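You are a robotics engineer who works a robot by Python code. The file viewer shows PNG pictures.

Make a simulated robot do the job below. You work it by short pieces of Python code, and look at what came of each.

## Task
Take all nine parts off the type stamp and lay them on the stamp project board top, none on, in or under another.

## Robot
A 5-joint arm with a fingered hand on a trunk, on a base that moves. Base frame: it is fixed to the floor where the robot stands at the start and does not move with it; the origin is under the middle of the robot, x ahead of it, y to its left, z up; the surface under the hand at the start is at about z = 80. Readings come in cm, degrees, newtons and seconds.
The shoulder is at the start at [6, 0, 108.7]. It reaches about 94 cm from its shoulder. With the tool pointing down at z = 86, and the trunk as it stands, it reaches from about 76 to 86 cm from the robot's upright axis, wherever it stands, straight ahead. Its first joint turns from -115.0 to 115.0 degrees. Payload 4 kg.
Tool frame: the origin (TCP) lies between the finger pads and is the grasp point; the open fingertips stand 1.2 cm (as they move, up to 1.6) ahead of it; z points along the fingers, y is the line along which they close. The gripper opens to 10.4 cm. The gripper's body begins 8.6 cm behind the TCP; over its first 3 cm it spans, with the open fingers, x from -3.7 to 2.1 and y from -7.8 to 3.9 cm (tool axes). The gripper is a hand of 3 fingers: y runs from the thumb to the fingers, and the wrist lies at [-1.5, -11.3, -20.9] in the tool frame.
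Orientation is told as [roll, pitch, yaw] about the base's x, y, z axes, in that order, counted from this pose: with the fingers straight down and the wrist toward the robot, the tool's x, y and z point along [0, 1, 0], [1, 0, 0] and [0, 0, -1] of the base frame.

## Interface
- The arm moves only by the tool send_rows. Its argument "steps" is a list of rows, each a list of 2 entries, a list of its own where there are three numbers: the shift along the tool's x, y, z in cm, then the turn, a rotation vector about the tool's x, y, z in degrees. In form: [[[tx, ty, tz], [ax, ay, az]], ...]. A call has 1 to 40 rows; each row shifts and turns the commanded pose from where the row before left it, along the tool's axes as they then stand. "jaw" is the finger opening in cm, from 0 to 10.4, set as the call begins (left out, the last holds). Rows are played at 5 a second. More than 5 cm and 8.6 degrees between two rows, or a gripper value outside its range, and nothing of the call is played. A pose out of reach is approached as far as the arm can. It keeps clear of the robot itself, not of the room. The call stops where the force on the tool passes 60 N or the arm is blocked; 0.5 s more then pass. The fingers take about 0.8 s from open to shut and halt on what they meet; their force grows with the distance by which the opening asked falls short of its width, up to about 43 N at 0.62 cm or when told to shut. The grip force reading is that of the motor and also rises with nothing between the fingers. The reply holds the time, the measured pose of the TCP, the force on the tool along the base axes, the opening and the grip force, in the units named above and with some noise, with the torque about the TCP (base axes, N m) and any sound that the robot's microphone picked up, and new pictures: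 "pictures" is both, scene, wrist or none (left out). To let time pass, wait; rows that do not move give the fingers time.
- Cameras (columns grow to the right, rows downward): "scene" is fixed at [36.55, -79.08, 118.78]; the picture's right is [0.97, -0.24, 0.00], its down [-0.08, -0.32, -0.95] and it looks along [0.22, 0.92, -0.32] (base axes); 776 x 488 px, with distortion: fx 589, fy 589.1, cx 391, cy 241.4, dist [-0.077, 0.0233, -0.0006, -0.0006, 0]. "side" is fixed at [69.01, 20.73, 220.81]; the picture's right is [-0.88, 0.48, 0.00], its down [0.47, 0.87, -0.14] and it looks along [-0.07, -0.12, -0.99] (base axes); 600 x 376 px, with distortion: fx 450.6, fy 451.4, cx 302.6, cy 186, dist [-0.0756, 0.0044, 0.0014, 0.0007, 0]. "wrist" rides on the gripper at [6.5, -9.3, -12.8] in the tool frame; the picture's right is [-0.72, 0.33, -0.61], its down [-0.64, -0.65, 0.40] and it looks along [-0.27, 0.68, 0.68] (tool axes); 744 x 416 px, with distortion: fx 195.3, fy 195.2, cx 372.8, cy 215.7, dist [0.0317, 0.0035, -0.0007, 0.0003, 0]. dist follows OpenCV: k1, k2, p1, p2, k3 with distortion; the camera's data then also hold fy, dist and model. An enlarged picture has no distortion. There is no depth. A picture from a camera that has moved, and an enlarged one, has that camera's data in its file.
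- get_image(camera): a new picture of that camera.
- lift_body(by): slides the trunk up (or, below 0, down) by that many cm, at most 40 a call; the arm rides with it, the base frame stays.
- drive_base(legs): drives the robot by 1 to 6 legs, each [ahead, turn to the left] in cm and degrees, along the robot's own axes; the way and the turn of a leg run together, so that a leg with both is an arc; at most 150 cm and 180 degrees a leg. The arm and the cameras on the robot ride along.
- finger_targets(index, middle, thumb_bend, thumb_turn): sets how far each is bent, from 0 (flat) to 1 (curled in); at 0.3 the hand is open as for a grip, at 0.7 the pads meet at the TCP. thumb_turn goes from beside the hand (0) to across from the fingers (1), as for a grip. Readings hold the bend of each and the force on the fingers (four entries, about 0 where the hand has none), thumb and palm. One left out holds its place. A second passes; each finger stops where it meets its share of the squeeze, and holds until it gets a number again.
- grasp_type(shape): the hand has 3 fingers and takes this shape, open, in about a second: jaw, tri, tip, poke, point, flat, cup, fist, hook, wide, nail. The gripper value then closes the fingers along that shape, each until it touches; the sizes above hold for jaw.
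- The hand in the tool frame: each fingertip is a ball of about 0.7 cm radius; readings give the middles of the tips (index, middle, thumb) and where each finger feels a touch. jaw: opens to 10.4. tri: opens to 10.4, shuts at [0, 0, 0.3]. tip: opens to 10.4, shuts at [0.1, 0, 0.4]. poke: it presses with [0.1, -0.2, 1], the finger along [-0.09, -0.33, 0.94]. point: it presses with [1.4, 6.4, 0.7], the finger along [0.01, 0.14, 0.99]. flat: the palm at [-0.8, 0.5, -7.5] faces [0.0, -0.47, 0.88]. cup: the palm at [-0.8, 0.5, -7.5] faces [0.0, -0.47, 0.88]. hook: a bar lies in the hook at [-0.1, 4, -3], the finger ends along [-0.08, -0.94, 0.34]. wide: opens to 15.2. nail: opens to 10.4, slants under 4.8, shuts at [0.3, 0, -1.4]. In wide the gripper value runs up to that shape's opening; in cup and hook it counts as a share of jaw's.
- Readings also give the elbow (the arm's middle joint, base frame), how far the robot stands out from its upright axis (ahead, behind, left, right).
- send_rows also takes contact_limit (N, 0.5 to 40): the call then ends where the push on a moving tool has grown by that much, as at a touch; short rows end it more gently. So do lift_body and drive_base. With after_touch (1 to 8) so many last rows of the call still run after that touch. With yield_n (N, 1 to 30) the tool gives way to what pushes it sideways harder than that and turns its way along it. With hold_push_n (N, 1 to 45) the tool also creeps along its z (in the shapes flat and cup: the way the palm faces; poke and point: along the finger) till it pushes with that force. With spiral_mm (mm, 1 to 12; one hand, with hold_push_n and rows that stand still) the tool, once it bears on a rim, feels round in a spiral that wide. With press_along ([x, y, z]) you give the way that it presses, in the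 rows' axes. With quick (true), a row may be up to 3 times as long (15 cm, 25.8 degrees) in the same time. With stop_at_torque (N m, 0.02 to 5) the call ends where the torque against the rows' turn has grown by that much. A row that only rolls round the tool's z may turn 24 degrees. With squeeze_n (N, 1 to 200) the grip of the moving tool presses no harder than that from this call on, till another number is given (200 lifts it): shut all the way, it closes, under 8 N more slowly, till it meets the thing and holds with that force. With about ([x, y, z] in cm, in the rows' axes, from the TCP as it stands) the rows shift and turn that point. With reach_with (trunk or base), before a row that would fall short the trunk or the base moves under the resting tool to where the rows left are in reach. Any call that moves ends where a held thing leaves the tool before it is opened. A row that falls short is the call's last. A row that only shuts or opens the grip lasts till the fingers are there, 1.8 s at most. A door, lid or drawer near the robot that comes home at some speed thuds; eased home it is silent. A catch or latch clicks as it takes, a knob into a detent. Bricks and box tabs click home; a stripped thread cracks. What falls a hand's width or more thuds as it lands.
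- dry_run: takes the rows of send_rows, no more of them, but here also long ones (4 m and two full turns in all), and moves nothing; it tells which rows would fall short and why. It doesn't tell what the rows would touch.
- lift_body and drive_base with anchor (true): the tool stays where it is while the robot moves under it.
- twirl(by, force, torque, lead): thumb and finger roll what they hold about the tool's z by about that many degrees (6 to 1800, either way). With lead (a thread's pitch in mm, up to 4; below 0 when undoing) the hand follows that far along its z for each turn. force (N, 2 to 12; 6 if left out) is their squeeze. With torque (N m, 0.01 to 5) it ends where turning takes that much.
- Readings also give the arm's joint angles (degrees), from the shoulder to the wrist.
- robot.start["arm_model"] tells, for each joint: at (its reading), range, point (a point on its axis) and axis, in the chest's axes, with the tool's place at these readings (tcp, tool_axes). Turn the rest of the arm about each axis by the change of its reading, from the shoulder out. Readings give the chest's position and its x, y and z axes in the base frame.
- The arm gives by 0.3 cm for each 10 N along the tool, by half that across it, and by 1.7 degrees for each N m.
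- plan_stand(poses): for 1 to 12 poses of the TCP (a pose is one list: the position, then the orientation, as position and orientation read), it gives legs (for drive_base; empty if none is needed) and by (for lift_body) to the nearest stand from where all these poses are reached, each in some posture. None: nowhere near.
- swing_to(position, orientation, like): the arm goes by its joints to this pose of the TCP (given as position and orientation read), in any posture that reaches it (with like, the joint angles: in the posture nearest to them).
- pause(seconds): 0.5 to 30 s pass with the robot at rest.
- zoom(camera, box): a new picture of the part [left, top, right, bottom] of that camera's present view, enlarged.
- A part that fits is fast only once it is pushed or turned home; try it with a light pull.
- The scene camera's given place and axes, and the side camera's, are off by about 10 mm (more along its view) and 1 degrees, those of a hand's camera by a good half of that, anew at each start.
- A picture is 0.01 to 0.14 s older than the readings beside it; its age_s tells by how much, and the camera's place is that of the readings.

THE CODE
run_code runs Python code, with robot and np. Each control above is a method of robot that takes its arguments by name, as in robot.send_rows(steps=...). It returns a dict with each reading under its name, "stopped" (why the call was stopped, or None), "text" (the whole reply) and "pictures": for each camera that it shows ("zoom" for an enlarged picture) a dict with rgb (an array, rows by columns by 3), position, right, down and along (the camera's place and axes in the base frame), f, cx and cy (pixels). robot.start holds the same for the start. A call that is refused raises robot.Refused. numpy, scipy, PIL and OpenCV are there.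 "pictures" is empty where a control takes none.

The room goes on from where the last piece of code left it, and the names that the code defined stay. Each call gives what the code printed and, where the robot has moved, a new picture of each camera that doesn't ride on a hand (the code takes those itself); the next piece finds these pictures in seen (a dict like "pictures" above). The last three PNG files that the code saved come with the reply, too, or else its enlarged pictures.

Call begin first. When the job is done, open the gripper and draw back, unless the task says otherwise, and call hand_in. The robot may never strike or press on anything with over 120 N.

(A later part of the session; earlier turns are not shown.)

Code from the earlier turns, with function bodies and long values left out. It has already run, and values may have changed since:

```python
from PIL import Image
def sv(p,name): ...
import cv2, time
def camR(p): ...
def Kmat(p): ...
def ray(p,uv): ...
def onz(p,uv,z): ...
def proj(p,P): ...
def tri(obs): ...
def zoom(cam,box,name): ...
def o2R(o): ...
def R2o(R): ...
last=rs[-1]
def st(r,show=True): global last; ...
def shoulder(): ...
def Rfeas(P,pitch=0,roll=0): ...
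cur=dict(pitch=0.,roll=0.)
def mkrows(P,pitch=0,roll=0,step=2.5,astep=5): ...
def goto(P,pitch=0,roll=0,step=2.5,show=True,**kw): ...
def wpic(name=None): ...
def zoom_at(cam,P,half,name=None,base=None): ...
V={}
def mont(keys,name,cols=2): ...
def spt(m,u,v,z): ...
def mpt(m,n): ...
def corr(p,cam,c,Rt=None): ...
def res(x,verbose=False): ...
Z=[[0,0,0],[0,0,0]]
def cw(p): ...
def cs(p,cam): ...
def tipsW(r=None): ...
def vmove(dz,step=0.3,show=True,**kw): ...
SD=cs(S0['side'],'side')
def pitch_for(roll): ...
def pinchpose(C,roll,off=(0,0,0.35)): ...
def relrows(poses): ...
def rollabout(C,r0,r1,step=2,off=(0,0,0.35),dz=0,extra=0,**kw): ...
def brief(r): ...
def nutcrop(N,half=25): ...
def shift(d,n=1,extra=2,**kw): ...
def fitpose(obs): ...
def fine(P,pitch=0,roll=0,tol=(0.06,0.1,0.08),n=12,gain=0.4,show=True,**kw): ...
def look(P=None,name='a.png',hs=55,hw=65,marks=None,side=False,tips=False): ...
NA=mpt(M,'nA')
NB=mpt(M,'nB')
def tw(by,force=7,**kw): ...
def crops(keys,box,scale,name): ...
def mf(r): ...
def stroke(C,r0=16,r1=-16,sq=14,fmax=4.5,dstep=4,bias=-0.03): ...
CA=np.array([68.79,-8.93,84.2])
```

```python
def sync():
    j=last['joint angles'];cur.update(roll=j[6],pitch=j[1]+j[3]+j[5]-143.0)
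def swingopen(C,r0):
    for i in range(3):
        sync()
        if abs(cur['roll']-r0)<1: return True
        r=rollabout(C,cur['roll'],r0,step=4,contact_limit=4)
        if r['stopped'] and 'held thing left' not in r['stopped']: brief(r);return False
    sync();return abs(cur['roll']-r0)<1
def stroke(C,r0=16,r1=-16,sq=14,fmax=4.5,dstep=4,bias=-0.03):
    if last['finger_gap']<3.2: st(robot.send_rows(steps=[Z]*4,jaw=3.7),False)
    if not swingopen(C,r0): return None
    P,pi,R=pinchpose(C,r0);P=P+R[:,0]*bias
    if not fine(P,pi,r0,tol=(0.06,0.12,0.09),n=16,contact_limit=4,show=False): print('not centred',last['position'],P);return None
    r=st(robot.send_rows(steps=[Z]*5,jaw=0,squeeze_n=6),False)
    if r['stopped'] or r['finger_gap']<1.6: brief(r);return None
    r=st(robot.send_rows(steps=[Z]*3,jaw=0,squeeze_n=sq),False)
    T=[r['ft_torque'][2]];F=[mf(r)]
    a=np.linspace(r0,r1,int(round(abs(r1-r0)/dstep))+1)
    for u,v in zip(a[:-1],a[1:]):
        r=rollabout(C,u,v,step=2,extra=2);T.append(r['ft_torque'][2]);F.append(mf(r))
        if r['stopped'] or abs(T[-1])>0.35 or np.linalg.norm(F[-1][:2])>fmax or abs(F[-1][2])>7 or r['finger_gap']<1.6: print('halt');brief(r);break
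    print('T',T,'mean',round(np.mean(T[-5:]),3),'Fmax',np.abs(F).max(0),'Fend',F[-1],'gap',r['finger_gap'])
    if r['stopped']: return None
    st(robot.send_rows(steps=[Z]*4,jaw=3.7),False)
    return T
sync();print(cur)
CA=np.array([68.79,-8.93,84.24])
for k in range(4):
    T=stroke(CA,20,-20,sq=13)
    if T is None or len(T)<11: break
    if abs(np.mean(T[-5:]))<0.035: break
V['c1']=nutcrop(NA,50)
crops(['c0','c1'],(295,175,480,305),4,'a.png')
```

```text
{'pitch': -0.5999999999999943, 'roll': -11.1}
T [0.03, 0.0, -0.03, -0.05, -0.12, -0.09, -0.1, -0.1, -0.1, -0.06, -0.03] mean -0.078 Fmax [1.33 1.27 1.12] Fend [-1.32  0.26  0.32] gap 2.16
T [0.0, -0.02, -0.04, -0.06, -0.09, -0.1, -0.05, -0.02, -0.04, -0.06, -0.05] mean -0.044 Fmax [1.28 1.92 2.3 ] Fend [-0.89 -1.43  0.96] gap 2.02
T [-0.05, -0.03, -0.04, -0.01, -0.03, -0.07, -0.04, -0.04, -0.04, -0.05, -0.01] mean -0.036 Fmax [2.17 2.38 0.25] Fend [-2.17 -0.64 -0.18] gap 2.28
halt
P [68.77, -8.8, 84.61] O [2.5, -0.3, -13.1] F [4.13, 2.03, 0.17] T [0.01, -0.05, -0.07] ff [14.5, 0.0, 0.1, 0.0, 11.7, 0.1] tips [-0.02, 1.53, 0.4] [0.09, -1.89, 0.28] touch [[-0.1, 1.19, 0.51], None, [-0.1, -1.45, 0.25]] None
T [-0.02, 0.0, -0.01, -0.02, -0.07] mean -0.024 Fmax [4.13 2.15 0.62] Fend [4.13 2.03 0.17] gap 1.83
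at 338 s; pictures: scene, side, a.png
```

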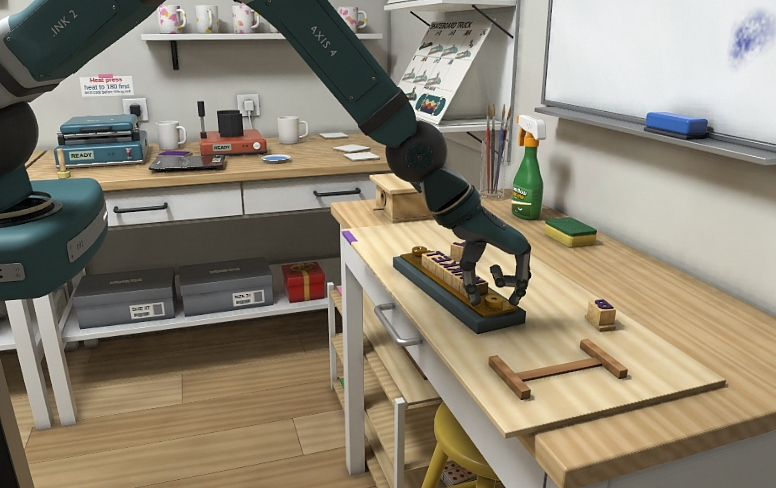

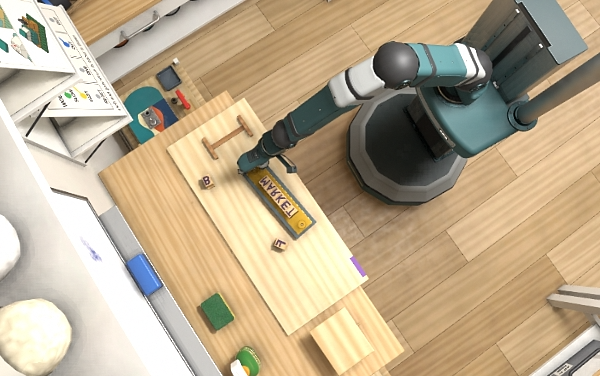

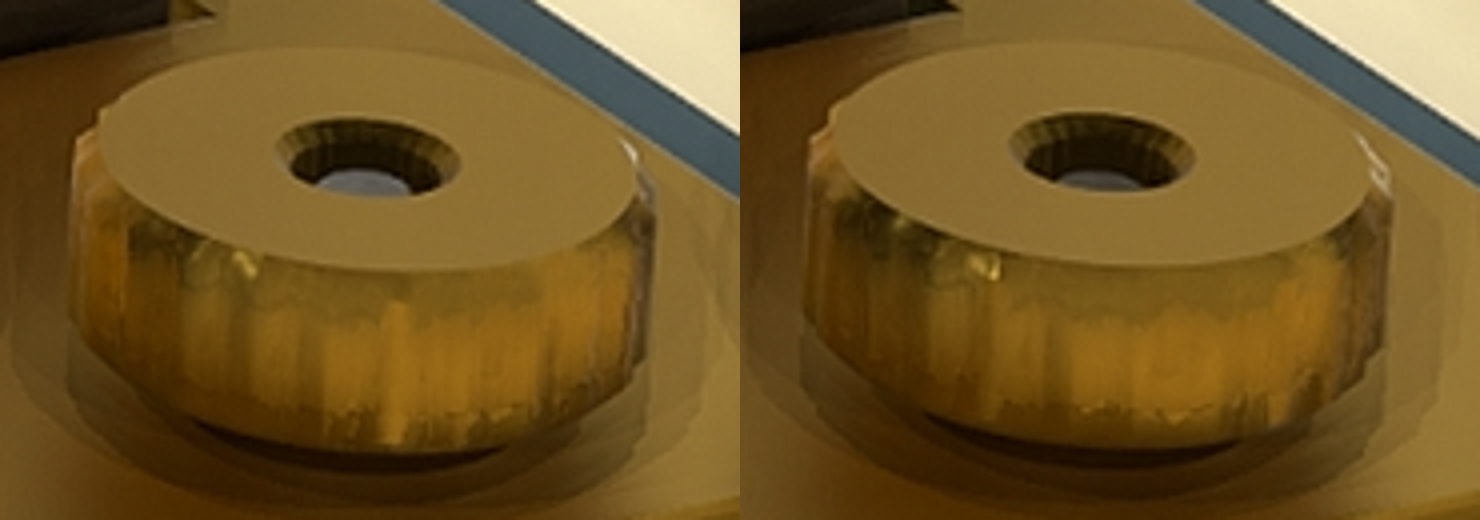

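```python
swingopen(CA,0)
fine([CA[0],CA[1],84.62],contact_limit=4,n=16)
V['c0']=nutcrop(NA,50)
r=tw(-360,6)
V['c1']=nutcrop(NA,50)
crops(['c0','c1'],(295,155,480,305),4,'a.png')
```

```text
fine 2 True [68.83, -8.95, 84.62] [-0.1, -0.1, -9.4]
twirl -358.0 11 None P [68.83, -8.95, 84.62] F [0.5, 0.2, -0.3] [0.02, -0.24, -0.06] gap 3.02 ff 0.0 None None
at 367 s; pictures: scene, side, a.png
```

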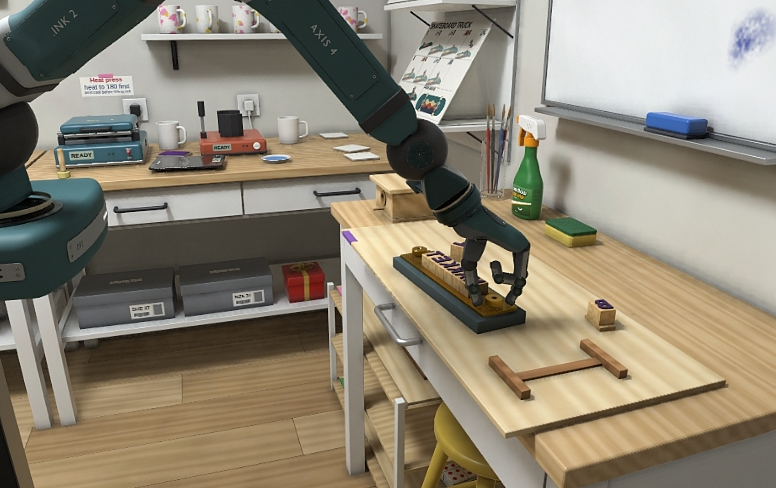

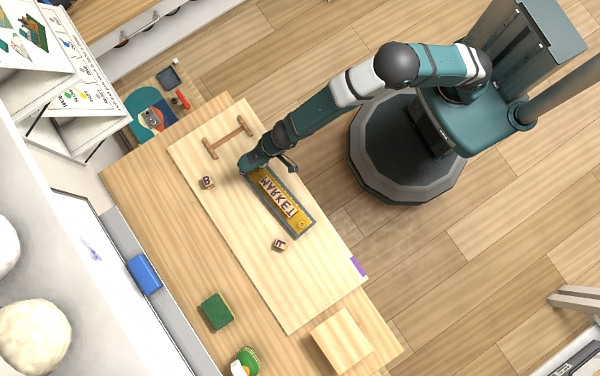

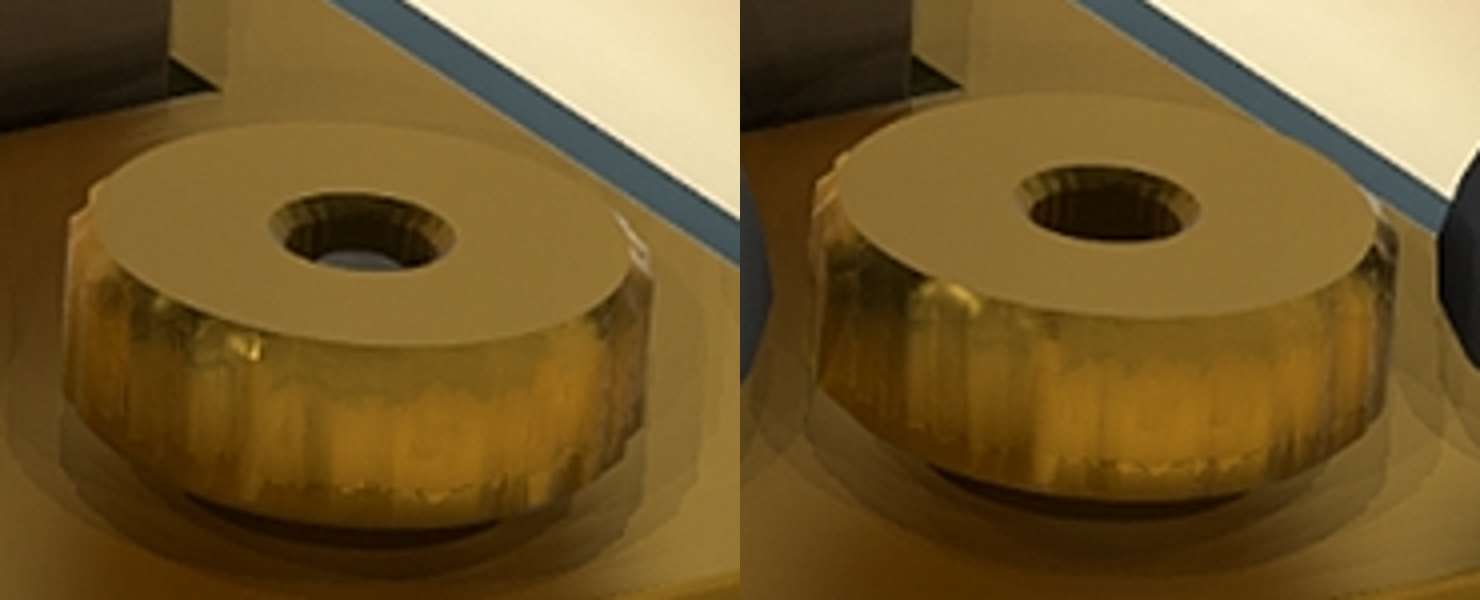

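```python
def bore(p,guess,win=30):
    g=p['rgb'].astype(np.float32).mean(2)
    u,v=int(guess[0]),int(guess[1])
    sub=cv2.GaussianBlur(g,(0,0),4)[v-win:v+win,u-win:u+win]
    j,i=np.unravel_index(np.argmin(sub),sub.shape);return u-win+i,v-win+j
def nutz(N,zguess):
    p=cs(nutcrop(N,50),'scene');V['nz']=p
    uv=bore(p,proj(p,[N[0],N[1],zguess])[0],22)
    zs=np.linspace(84,86.5,251);e=proj(p,[[N[0],N[1],z] for z in zs])-np.array(uv)
    k=np.argmin(np.abs(e[:,1]));return round(zs[k],2),round(e[k,0],1)
print(nutz(NA,84.5))
r=tw(-360,6,lead=-1.5);print(r['text'][-300:])
print(nutz(NA,84.6))
V['c0']=V['c1'];V['c1']=V['nz']
crops(['c0','c1'],(295,135,480,305),4,'a.png')
```

```text
(np.float64(84.56), np.float64(3.2))
twirl 0.0 0 the wrist has no room to roll P [68.81, -8.95, 84.62] F [-1.3, -0.3, 0.1] [-0.98, -0.3, -0.02] gap 1.93 ff 6.2 [[0.02, 1.18, 0.46], None, [-0.1, -1.29, 0.31]] None
0.32]
trunk travel left (down, up): [-60.0, 39.0]
robot x, y, heading: [-0.36, -0.23, -0.1]
stands out: [73.3, 28.6, 32.6, 32.6]
chest position: [-0.0, -0.07, 108.57]
chest axes: [[1.0, 0.0, 0.0], [0.0, 1.0, 0.0], [0.0, 0.0, 1.0]]
fingers rolled: 0.0
strokes: 0
stopped: the wrist has no room to roll
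(np.float64(84.56), np.float64(2.2))
at 370 s; pictures: scene, side, a.png
```

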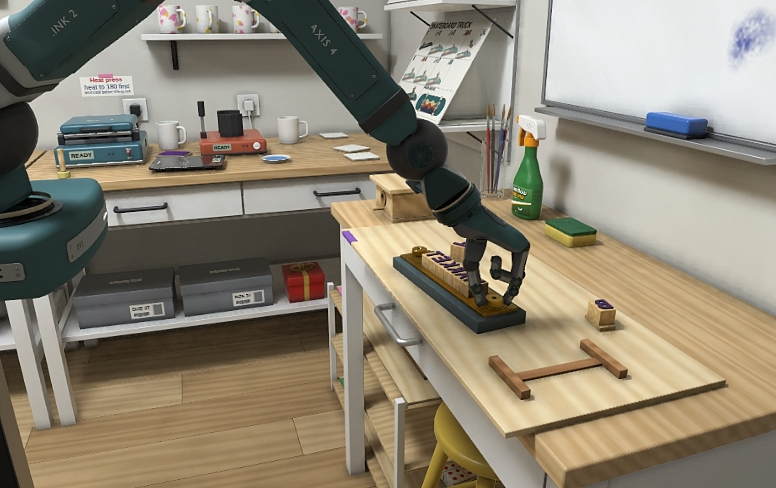

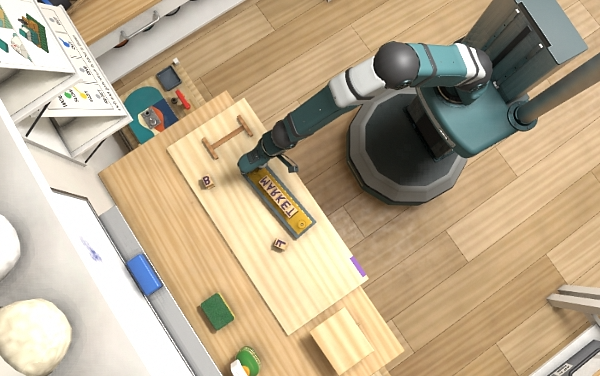

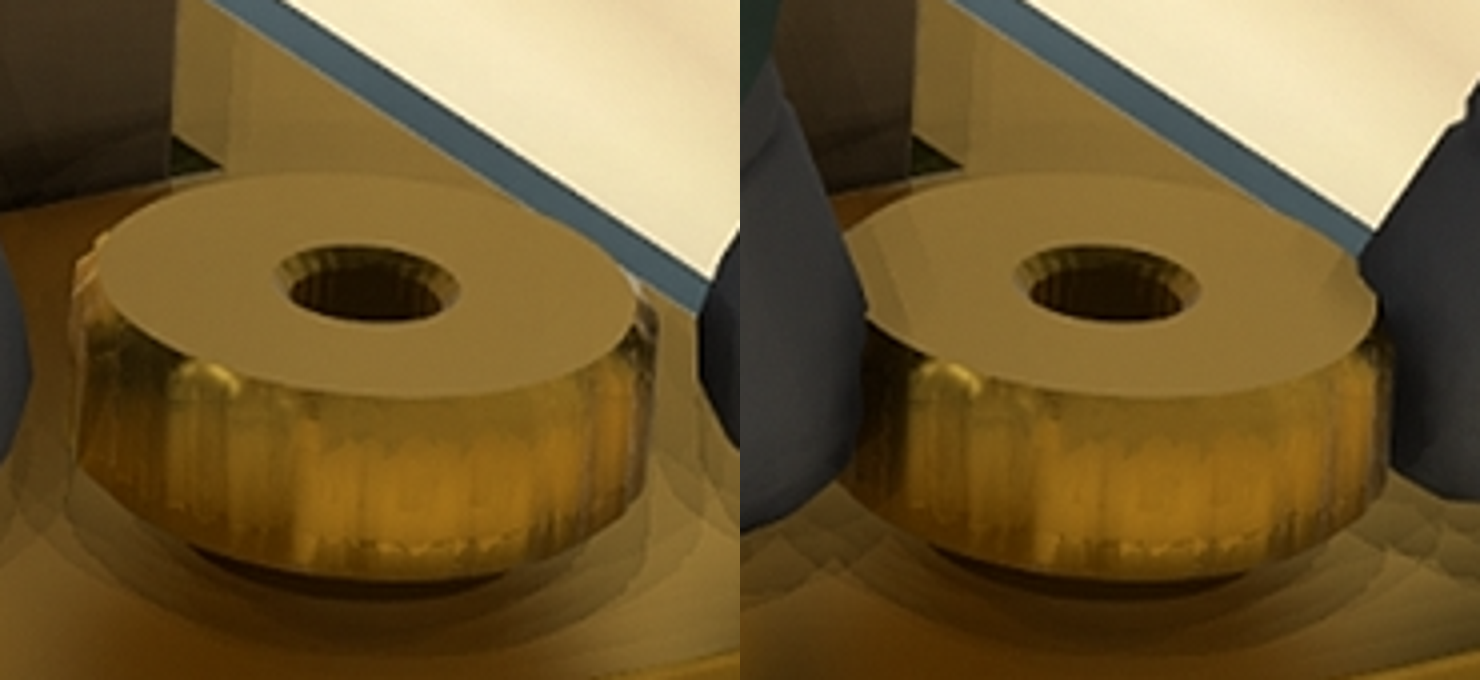

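```python
def pulltest(sq=5,lim=2.0,up=0.5):
    r=st(robot.send_rows(steps=[Z]*5,jaw=0,squeeze_n=sq),False)
    if r['finger_gap']<1.6: brief(r);return 'miss'
    z0=r['position'][2]
    r=vmove(up,0.07,show=False,contact_limit=lim)
    s=r['stopped'];r=st(robot.pause(seconds=0.5),False)
    print('  pull dz',round(r['position'][2]-z0,2),'F',mf(r),'gap',r['finger_gap'],(s or '')[:60])
    return 'held' if s else 'free'
def spin(N,zt,by=-180,force=5):
    st(robot.send_rows(steps=[Z]*3,jaw=3.3),False)
    if not fine([N[0],N[1],zt+0.08],contact_limit=4,n=20,show=False,tol=(0.07,0.1,0.1)): print('not centred',last['position'])
    r=st(robot.twirl(by=by,force=force),False)
    z,du=nutz(N,zt+0.06)
    print('twirl',r.get('fingers rolled'),r.get('strokes'),r['stopped'],'nut top',z,du,r.get('sound'))
    return z,du,r
zt=84.56
for k in range(4):
    zt,du,r=spin(CA,zt)
    if abs(du)>9: break
    s=pulltest()
    if s!='held': break
V['c0']=V['nz'];nutz(NA,zt);V['c1']=V['nz']
mont(['c0','c1'],'a.png')
```

```text
twirl -178.0 7 None nut top 84.66 2.4 None
  pull dz 0.0 F [ 0.35 -0.46 -0.08] gap 2.18 stopped in row 4: the force on the tool changed by as much a
twirl -178.0 8 it turns too hard, or the strokes slip, at about 0.03 N m nut top 84.72 2.6 None
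  pull dz 0.03 F [ 0.04 -0.85 -0.06] gap 1.84 stopped in row 5: the force on the tool changed by as much a
twirl -178.0 8 it turns too hard, or the strokes slip, at about 0.04 N m nut top 84.78 1.8 None
  pull dz 0.02 F [-1.32  0.44 -0.29] gap 2.19 stopped in row 5: the force on the tool changed by as much a
twirl -178.0 7 None nut top 84.78 0.8 None
  pull dz 0.5 F [ 0.29  0.39 -0.23] gap 2.04
at 469 s; pictures: scene, side, a.png
```

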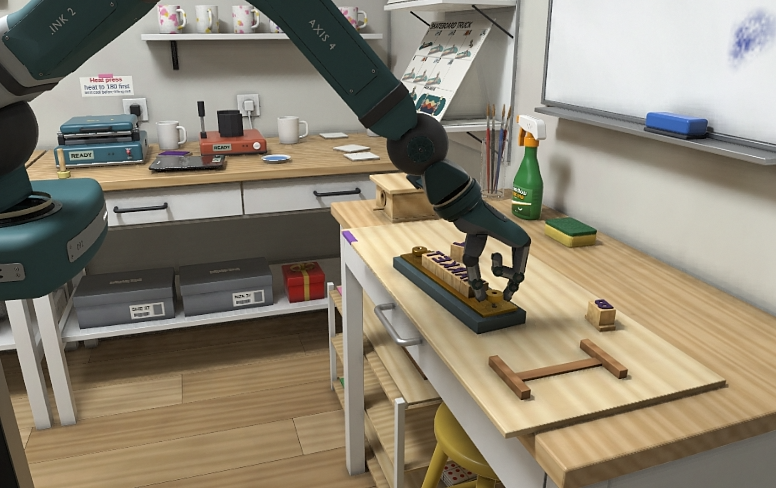

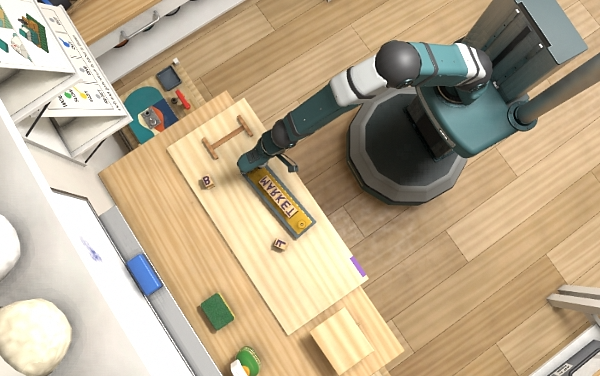

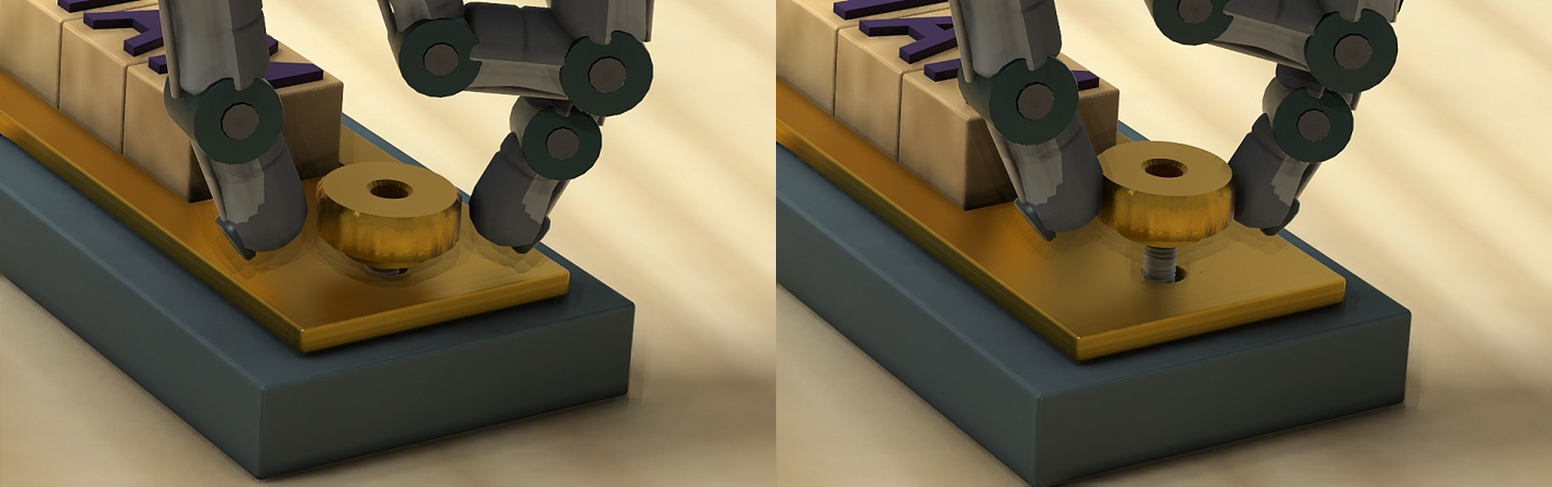

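```python
r=vmove(1.5,0.25,contact_limit=2.5)
if not r['stopped']:
    sync();goto([68.8,-8.9,91],step=1.5)
    goto([78,27,91]);goto([78,27,84],step=1.2)
    look(np.array(last['position']),side=True)
BC=[onz(SD,b,80.85) for b in [(367,277),(288,335),(167,147),(244,98)]];print(np.array(BC))
V['t']=zoom_at('side',[57,33,81],50,'b.png',base=SD)
```

```text
t 471.1 P [68.84, -9.08, 86.89] O [0.0, 0.0, -9.4] F [0.2, 0.4, -0.1] gap 2.04 ff 5.8 stop None
t 472.2 P [68.91, -8.85, 90.86] O [0.0, 0.0, -9.4] F [0.7, 0.5, 0.1] gap 2.04 ff 5.3 stop None
t 475.7 P [77.95, 26.89, 91.44] O [-0.1, 0.2, 19.6] F [-0.3, 0.5, -1.2] gap 2.04 ff 4.9 stop None
t 477.5 P [77.81, 27.23, 83.88] O [-0.1, 0.2, 19.6] F [0.1, -0.2, -0.5] gap 1.95 ff 4.8 stop None
[[ 54.11  36.48  80.85]
 [ 83.55  40.08  80.85]
 [ 90.14 -29.4   80.85]
 [ 60.98 -32.02  80.85]]
at 477 s; pictures: scene, side, a.png, b.png
```

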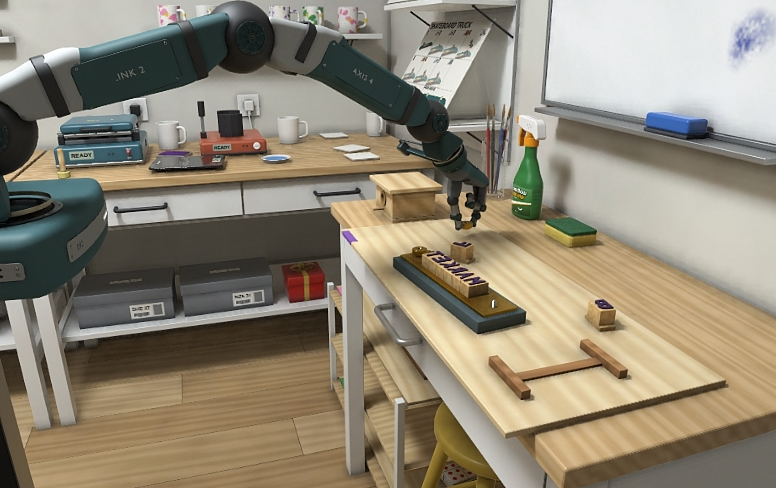

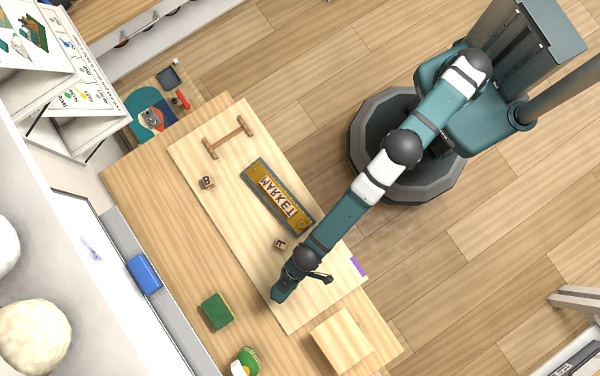

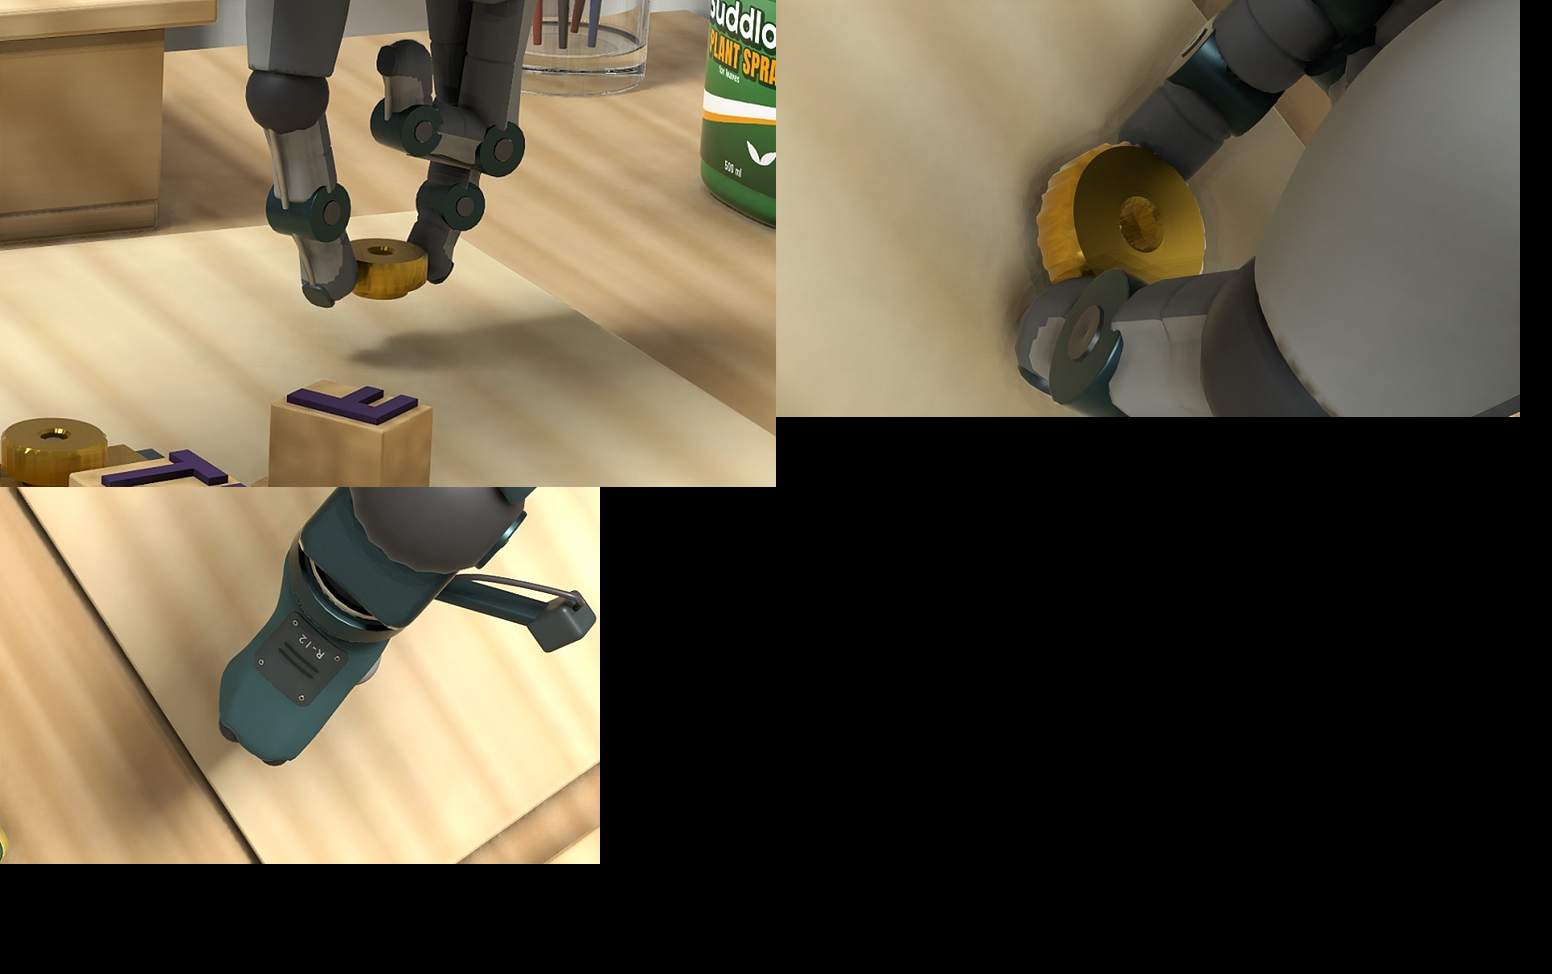

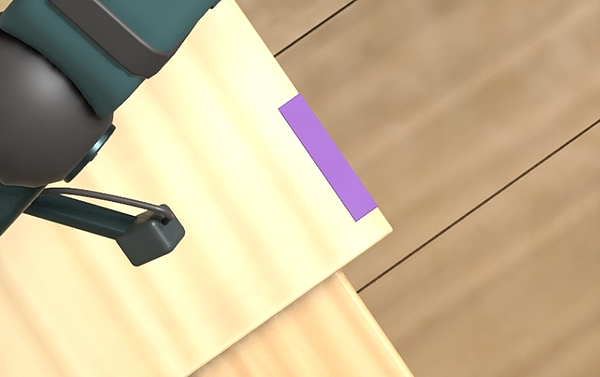

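```python
def setdown(zfast,dzmax,openw,lim=2.0,up=6):
    p=last['position']
    if p[2]>zfast+0.2:
        r=goto([p[0],p[1],zfast],cur['pitch'],cur['roll'],step=0.5,contact_limit=3,show=False)
        if r['stopped']: brief(r);return r
    r=vmove(-dzmax,0.08,show=False,contact_limit=lim);brief(r)
    if not r['stopped']: print('no touch');return r
    st(robot.send_rows(steps=[Z]*5,jaw=openw),False)
    return r
r=setdown(82.8,1.1,3.6)
look(np.array(last['position']))
if r['stopped']: 
    vmove(2,0.4);goto([78,27,91])
```

```text
P [77.79, 27.28, 82.06] O [0.0, -0.7, 19.6] F [0.4, -0.1, 0.7] T [0.0, 0.03, 0.0] ff [5.4, 0.0, 0.0, 0.0, 6.4, 0.0] tips [0.04, 1.65, 0.42] [0.0, -1.97, 0.28] touch [[0.01, 1.06, 0.37], None, [0.1, -1.45, 0.43]] stopped in row 11: the force on the tool changed by as much as was asked; the commanded pose now lies on the row's line, as far along as the tool got
t 484.4 P [77.84, 27.32, 84.17] O [0.0, -0.8, 19.6] F [-0.1, 0.7, 0.3] gap 3.58 ff 0.1 stop None
t 485.5 P [78.12, 26.78, 91.11] O [0.1, 0.3, 19.1] F [0.5, -0.8, -0.1] gap 3.58 ff 0.1 stop None
at 485 s; pictures: scene, side, a.png
```

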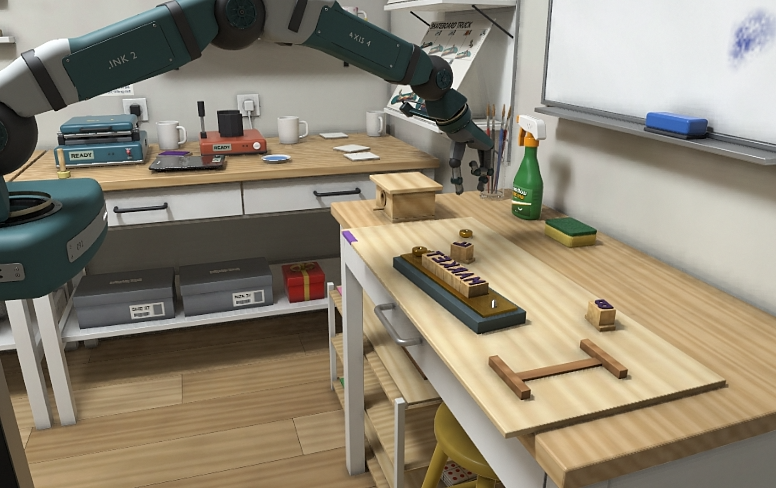

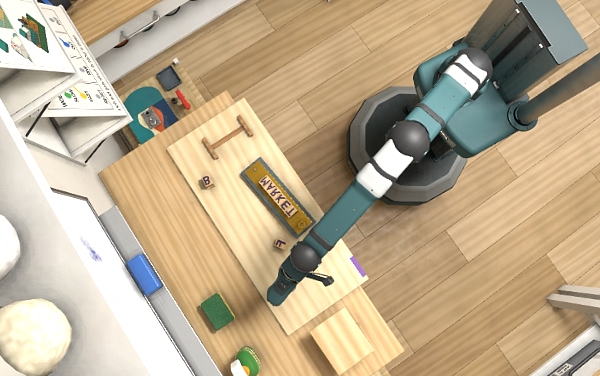

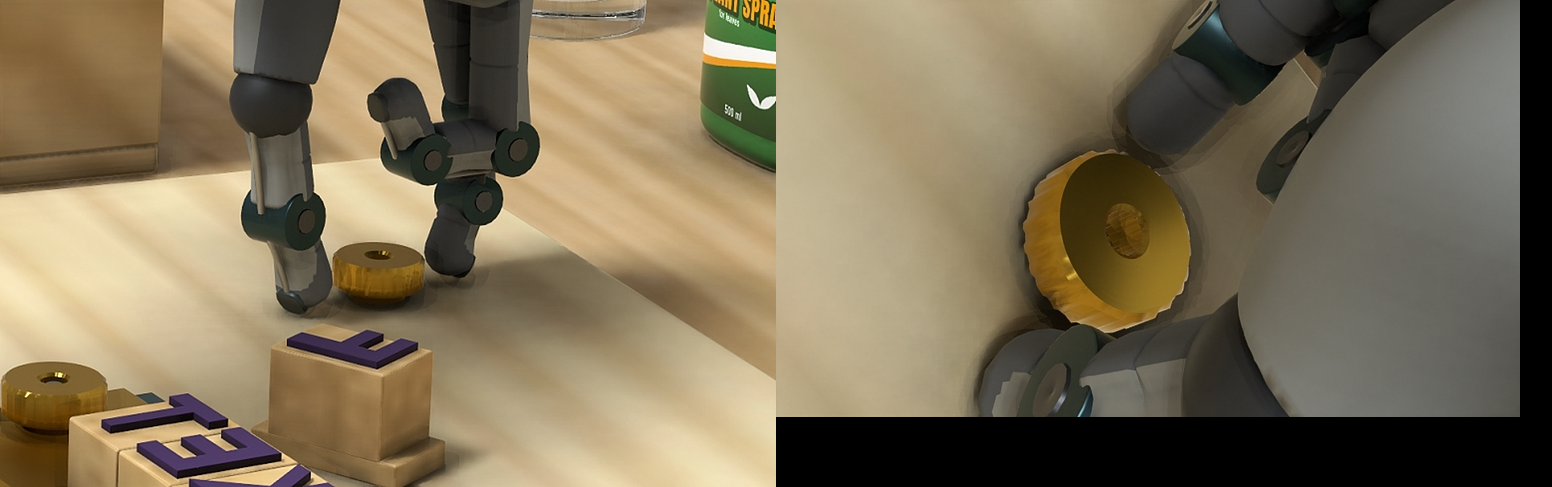

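```python
sync();goto([NB[0],NB[1],90]);goto([NB[0],NB[1],86.3],step=1);fine([NB[0],NB[1],86.2],tol=0.12)
look(NB,marks=[NB],hw=70,name='a.png');V['hi']=V['lw']
```

```text
t 487.7 P [64.12, 12.85, 89.65] O [-0.3, 0.0, 11.5] F [-0.9, -0.1, 0.1] gap 3.58 ff 0.0 stop None
t 488.8 P [64.25, 12.99, 86.17] O [0.3, -0.2, 10.9] F [0.5, 0.4, 1.0] gap 3.58 ff 0.1 stop None
fine 0 True [64.22, 12.96, 86.2] [0.3, -0.2, 10.9]
at 489 s; pictures: scene, side, a.png
```

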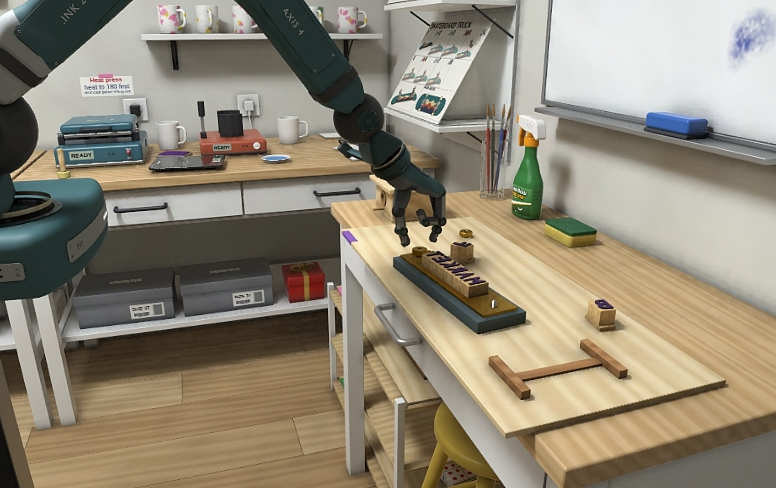

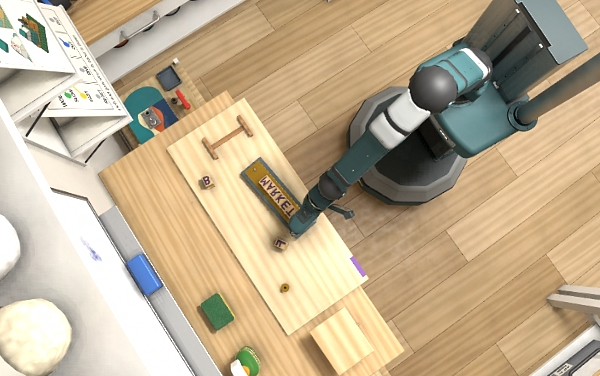

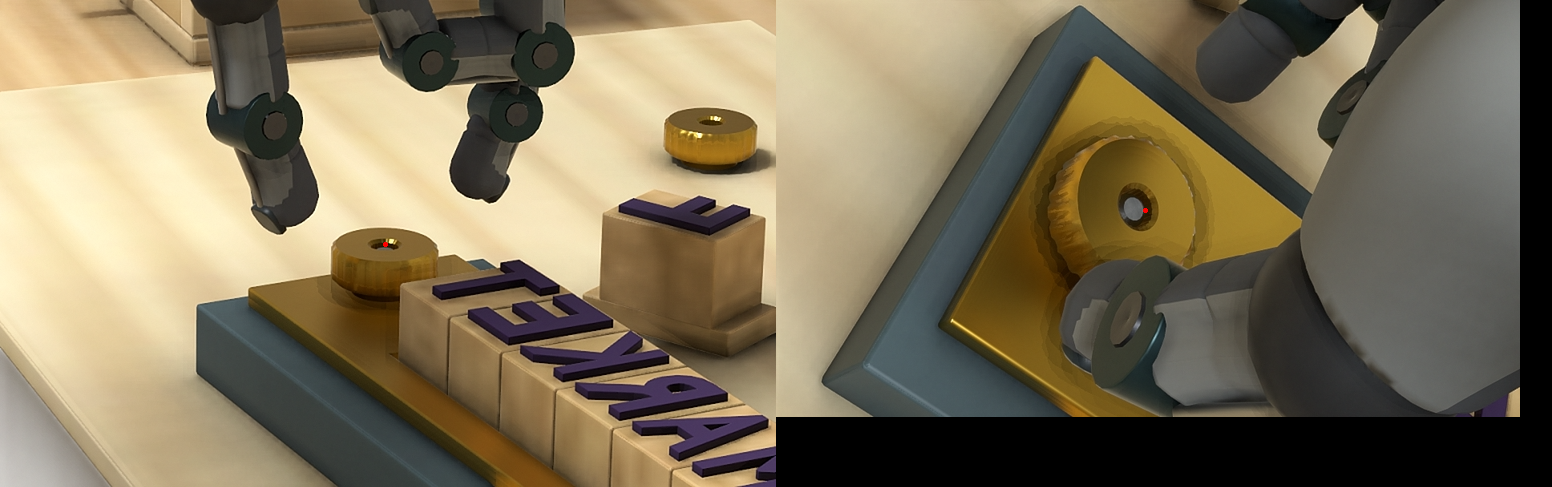

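```python
e=onz(V['hi'],(1138-776,207),84.35);print(e)
CB=np.array([NB[0]+0.0,NB[1]+0.08,84.22])
st(robot.send_rows(steps=[Z]*3,jaw=3.9),False)
goto([CB[0],CB[1],84.7],step=0.3,contact_limit=3);fine([CB[0],CB[1],84.6],contact_limit=3,n=16)
look(NB,marks=[NB,[CB[0],CB[1],84.35]],hw=70,name='a.png')
```

```text
[64.05 13.06 84.35]
t 491.7 P [64.08, 12.92, 84.9] O [-0.1, 0.0, 11.4] F [-0.2, 0.4, 0.1] gap 3.79 ff 0.0 stop None
fine 1 True [64.16, 13.04, 84.53] [-0.1, 0.0, 11.4]
at 494 s; pictures: scene, side, a.png
```

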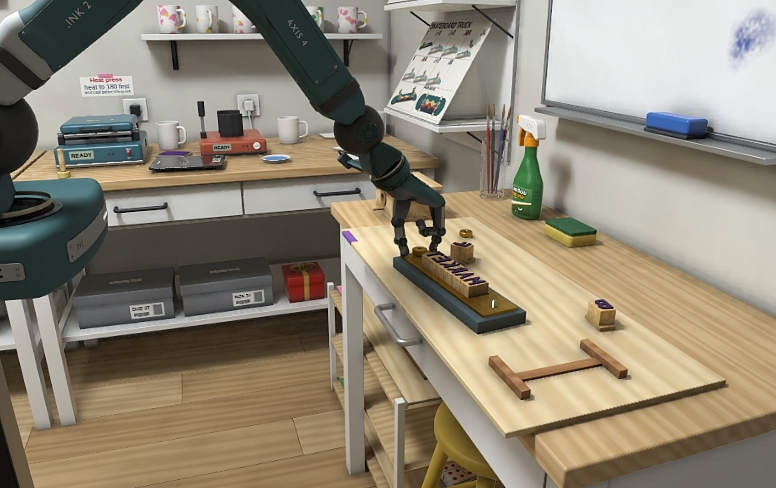

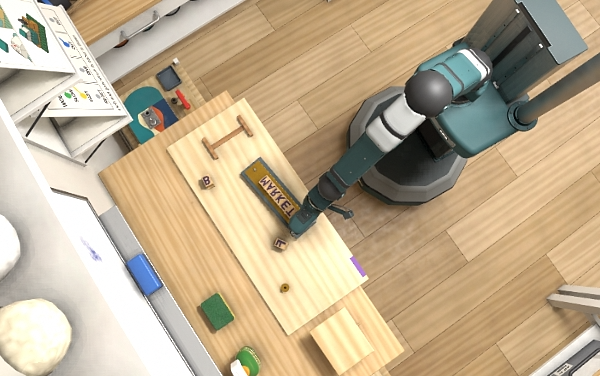

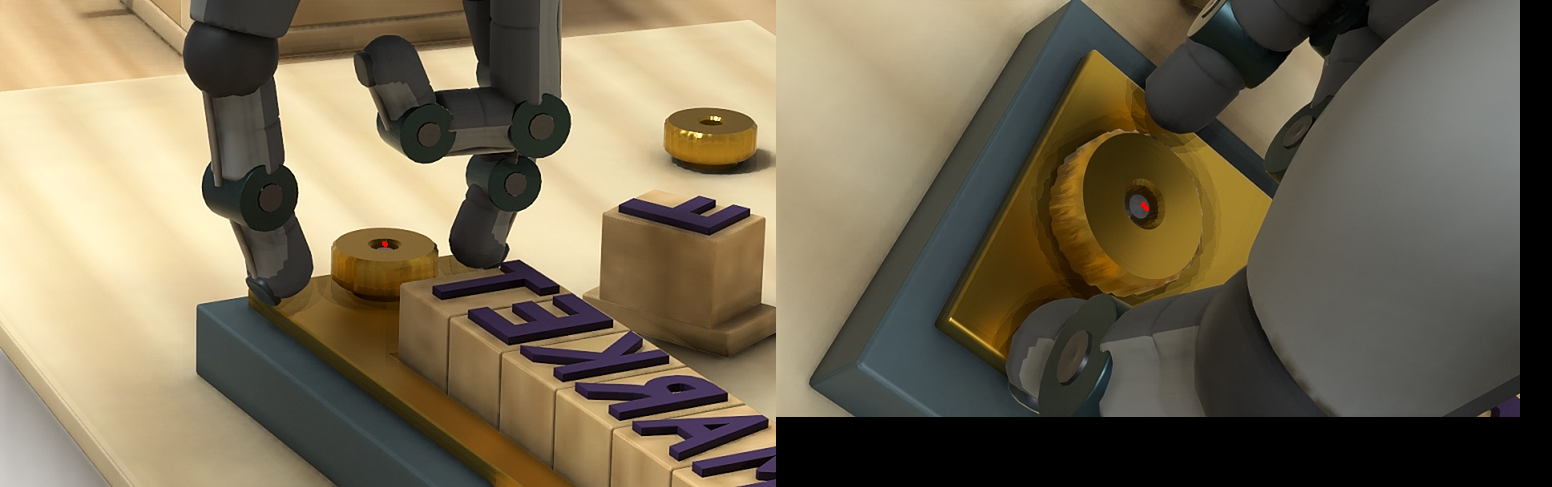

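```python
CB=np.array([64.11,12.98,84.22])
V['c0']=nutcrop(NB,50)
T=stroke(CB,18,-18,sq=15,dstep=3,fmax=4.2)
V['c1']=nutcrop(NB,50)
crops(['c0','c1'],(295,175,480,305),4,'a.png')
```

```text
halt
P [64.2, 12.96, 84.68] O [2.0, 0.2, 8.3] F [4.17, -1.56, 0.51] T [0.02, -0.07, -0.08] ff [16.5, 0.0, 0.1, 0.1, 12.3, 0.0] tips [0.17, 1.66, 0.52] [0.19, -1.7, 0.29] touch [[0.12, 1.26, 0.54], None, [0.18, -1.26, 0.27]] None
T [0.0, -0.02, -0.07, -0.05, -0.08, -0.08] mean -0.06 Fmax [4.17 1.56 0.51] Fend [ 4.17 -1.56  0.51] gap 1.74
at 515 s; pictures: scene, side, a.png
```

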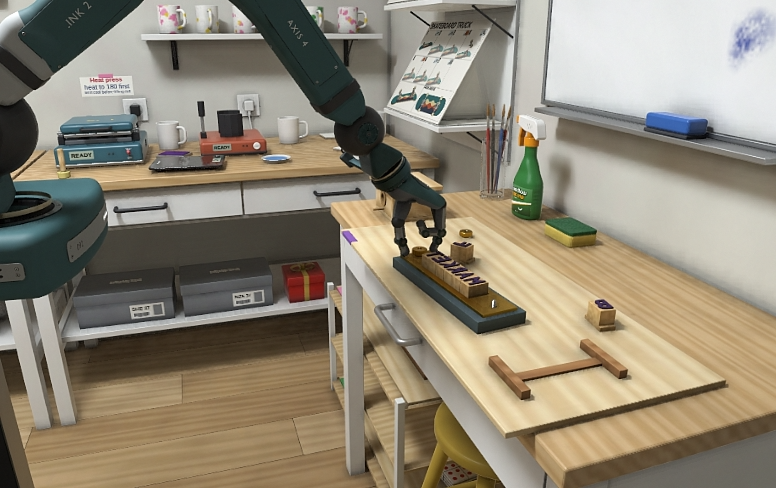

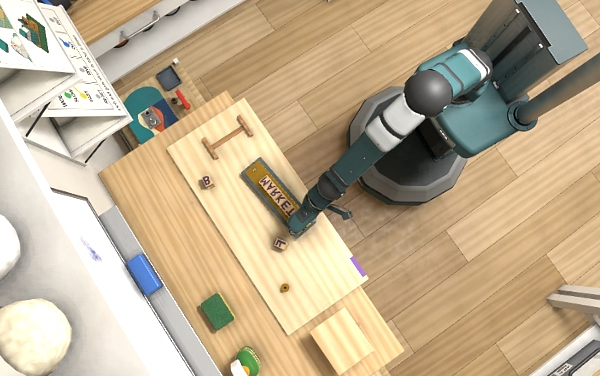

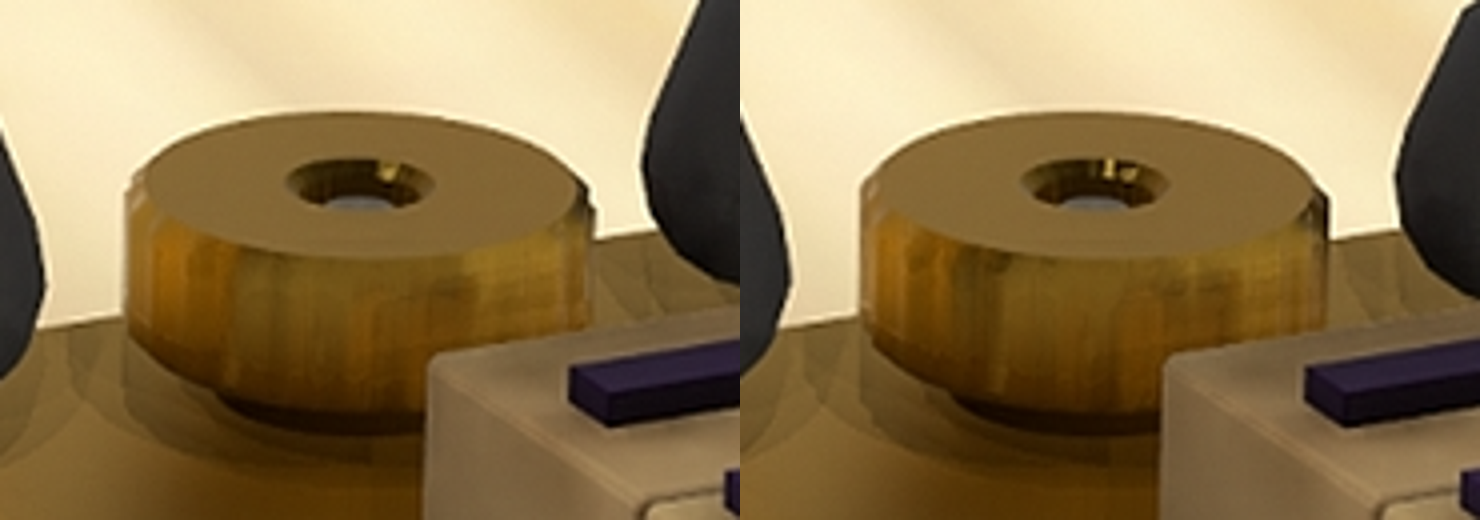

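```python
def stroke(C,r0=16,r1=-16,sq=14,fmax=4.5,dstep=4,bias=-0.03):
    if last['finger_gap']<3.2: st(robot.send_rows(steps=[Z]*4,jaw=3.7),False)
    if not swingopen(C,r0): return None
    P,pi,R=pinchpose(C,r0);P=P+R[:,0]*bias
    if not fine(P,pi,r0,tol=(0.06,0.12,0.09),n=20,contact_limit=4,show=False): print('not centred',last['position'],P);return None
    r=st(robot.send_rows(steps=[Z]*5,jaw=0,squeeze_n=6),False)
    if r['stopped'] or r['finger_gap']<1.6: brief(r);return None
    r=st(robot.send_rows(steps=[Z]*3,jaw=0,squeeze_n=sq),False)
    T=[r['ft_torque'][2]];F=[o2R(r['orientation']).T@mf(r)];halt=False
    a=np.linspace(r0,r1,int(round(abs(r1-r0)/dstep))+1)
    for u,v in zip(a[:-1],a[1:]):
        r=rollabout(C,u,v,step=2,extra=2);R=o2R(r['orientation']);T.append(r['ft_torque'][2]);F.append(R.T@mf(r))
        if r['stopped'] or abs(T[-1])>0.35 or abs(F[-1][0])>fmax or abs(F[-1][1])>7 or abs(F[-1][2])>7 or r['finger_gap']<1.5: print('halt');brief(r);halt=True;break
        if abs(F[-1][1])>2.8: shift(R[:,1]*0.06*np.sign(F[-1][1]),extra=0)
    print('T',T,'mean',round(np.mean(T[-5:]),3),'Fmax',np.abs(F).max(0),'Fend',F[-1],'gap',r['finger_gap'])
    if r['stopped']: return None
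    st(robot.send_rows(steps=[Z]*4,jaw=3.7),False)
    return None if halt else T
CB=np.array([64.11,12.98,84.2])
for k in range(3):
    T=stroke(CB,20,-20,sq=14,dstep=4,fmax=4.2)
    if T is None or abs(np.mean(T[-5:]))<0.04: break
V['c1']=nutcrop(NB,50)
crops(['c0','c1'],(295,175,480,305),4,'a.png')
```

```text
T [0.0, -0.03, -0.01, 0.02, -0.06, -0.05, -0.05, 0.01, -0.01, -0.06, -0.04] mean -0.03 Fmax [3.64 2.16 0.75] Fend [ 1.71  0.39 -0.51] gap 2.12
at 534 s; pictures: scene, side, a.png
```

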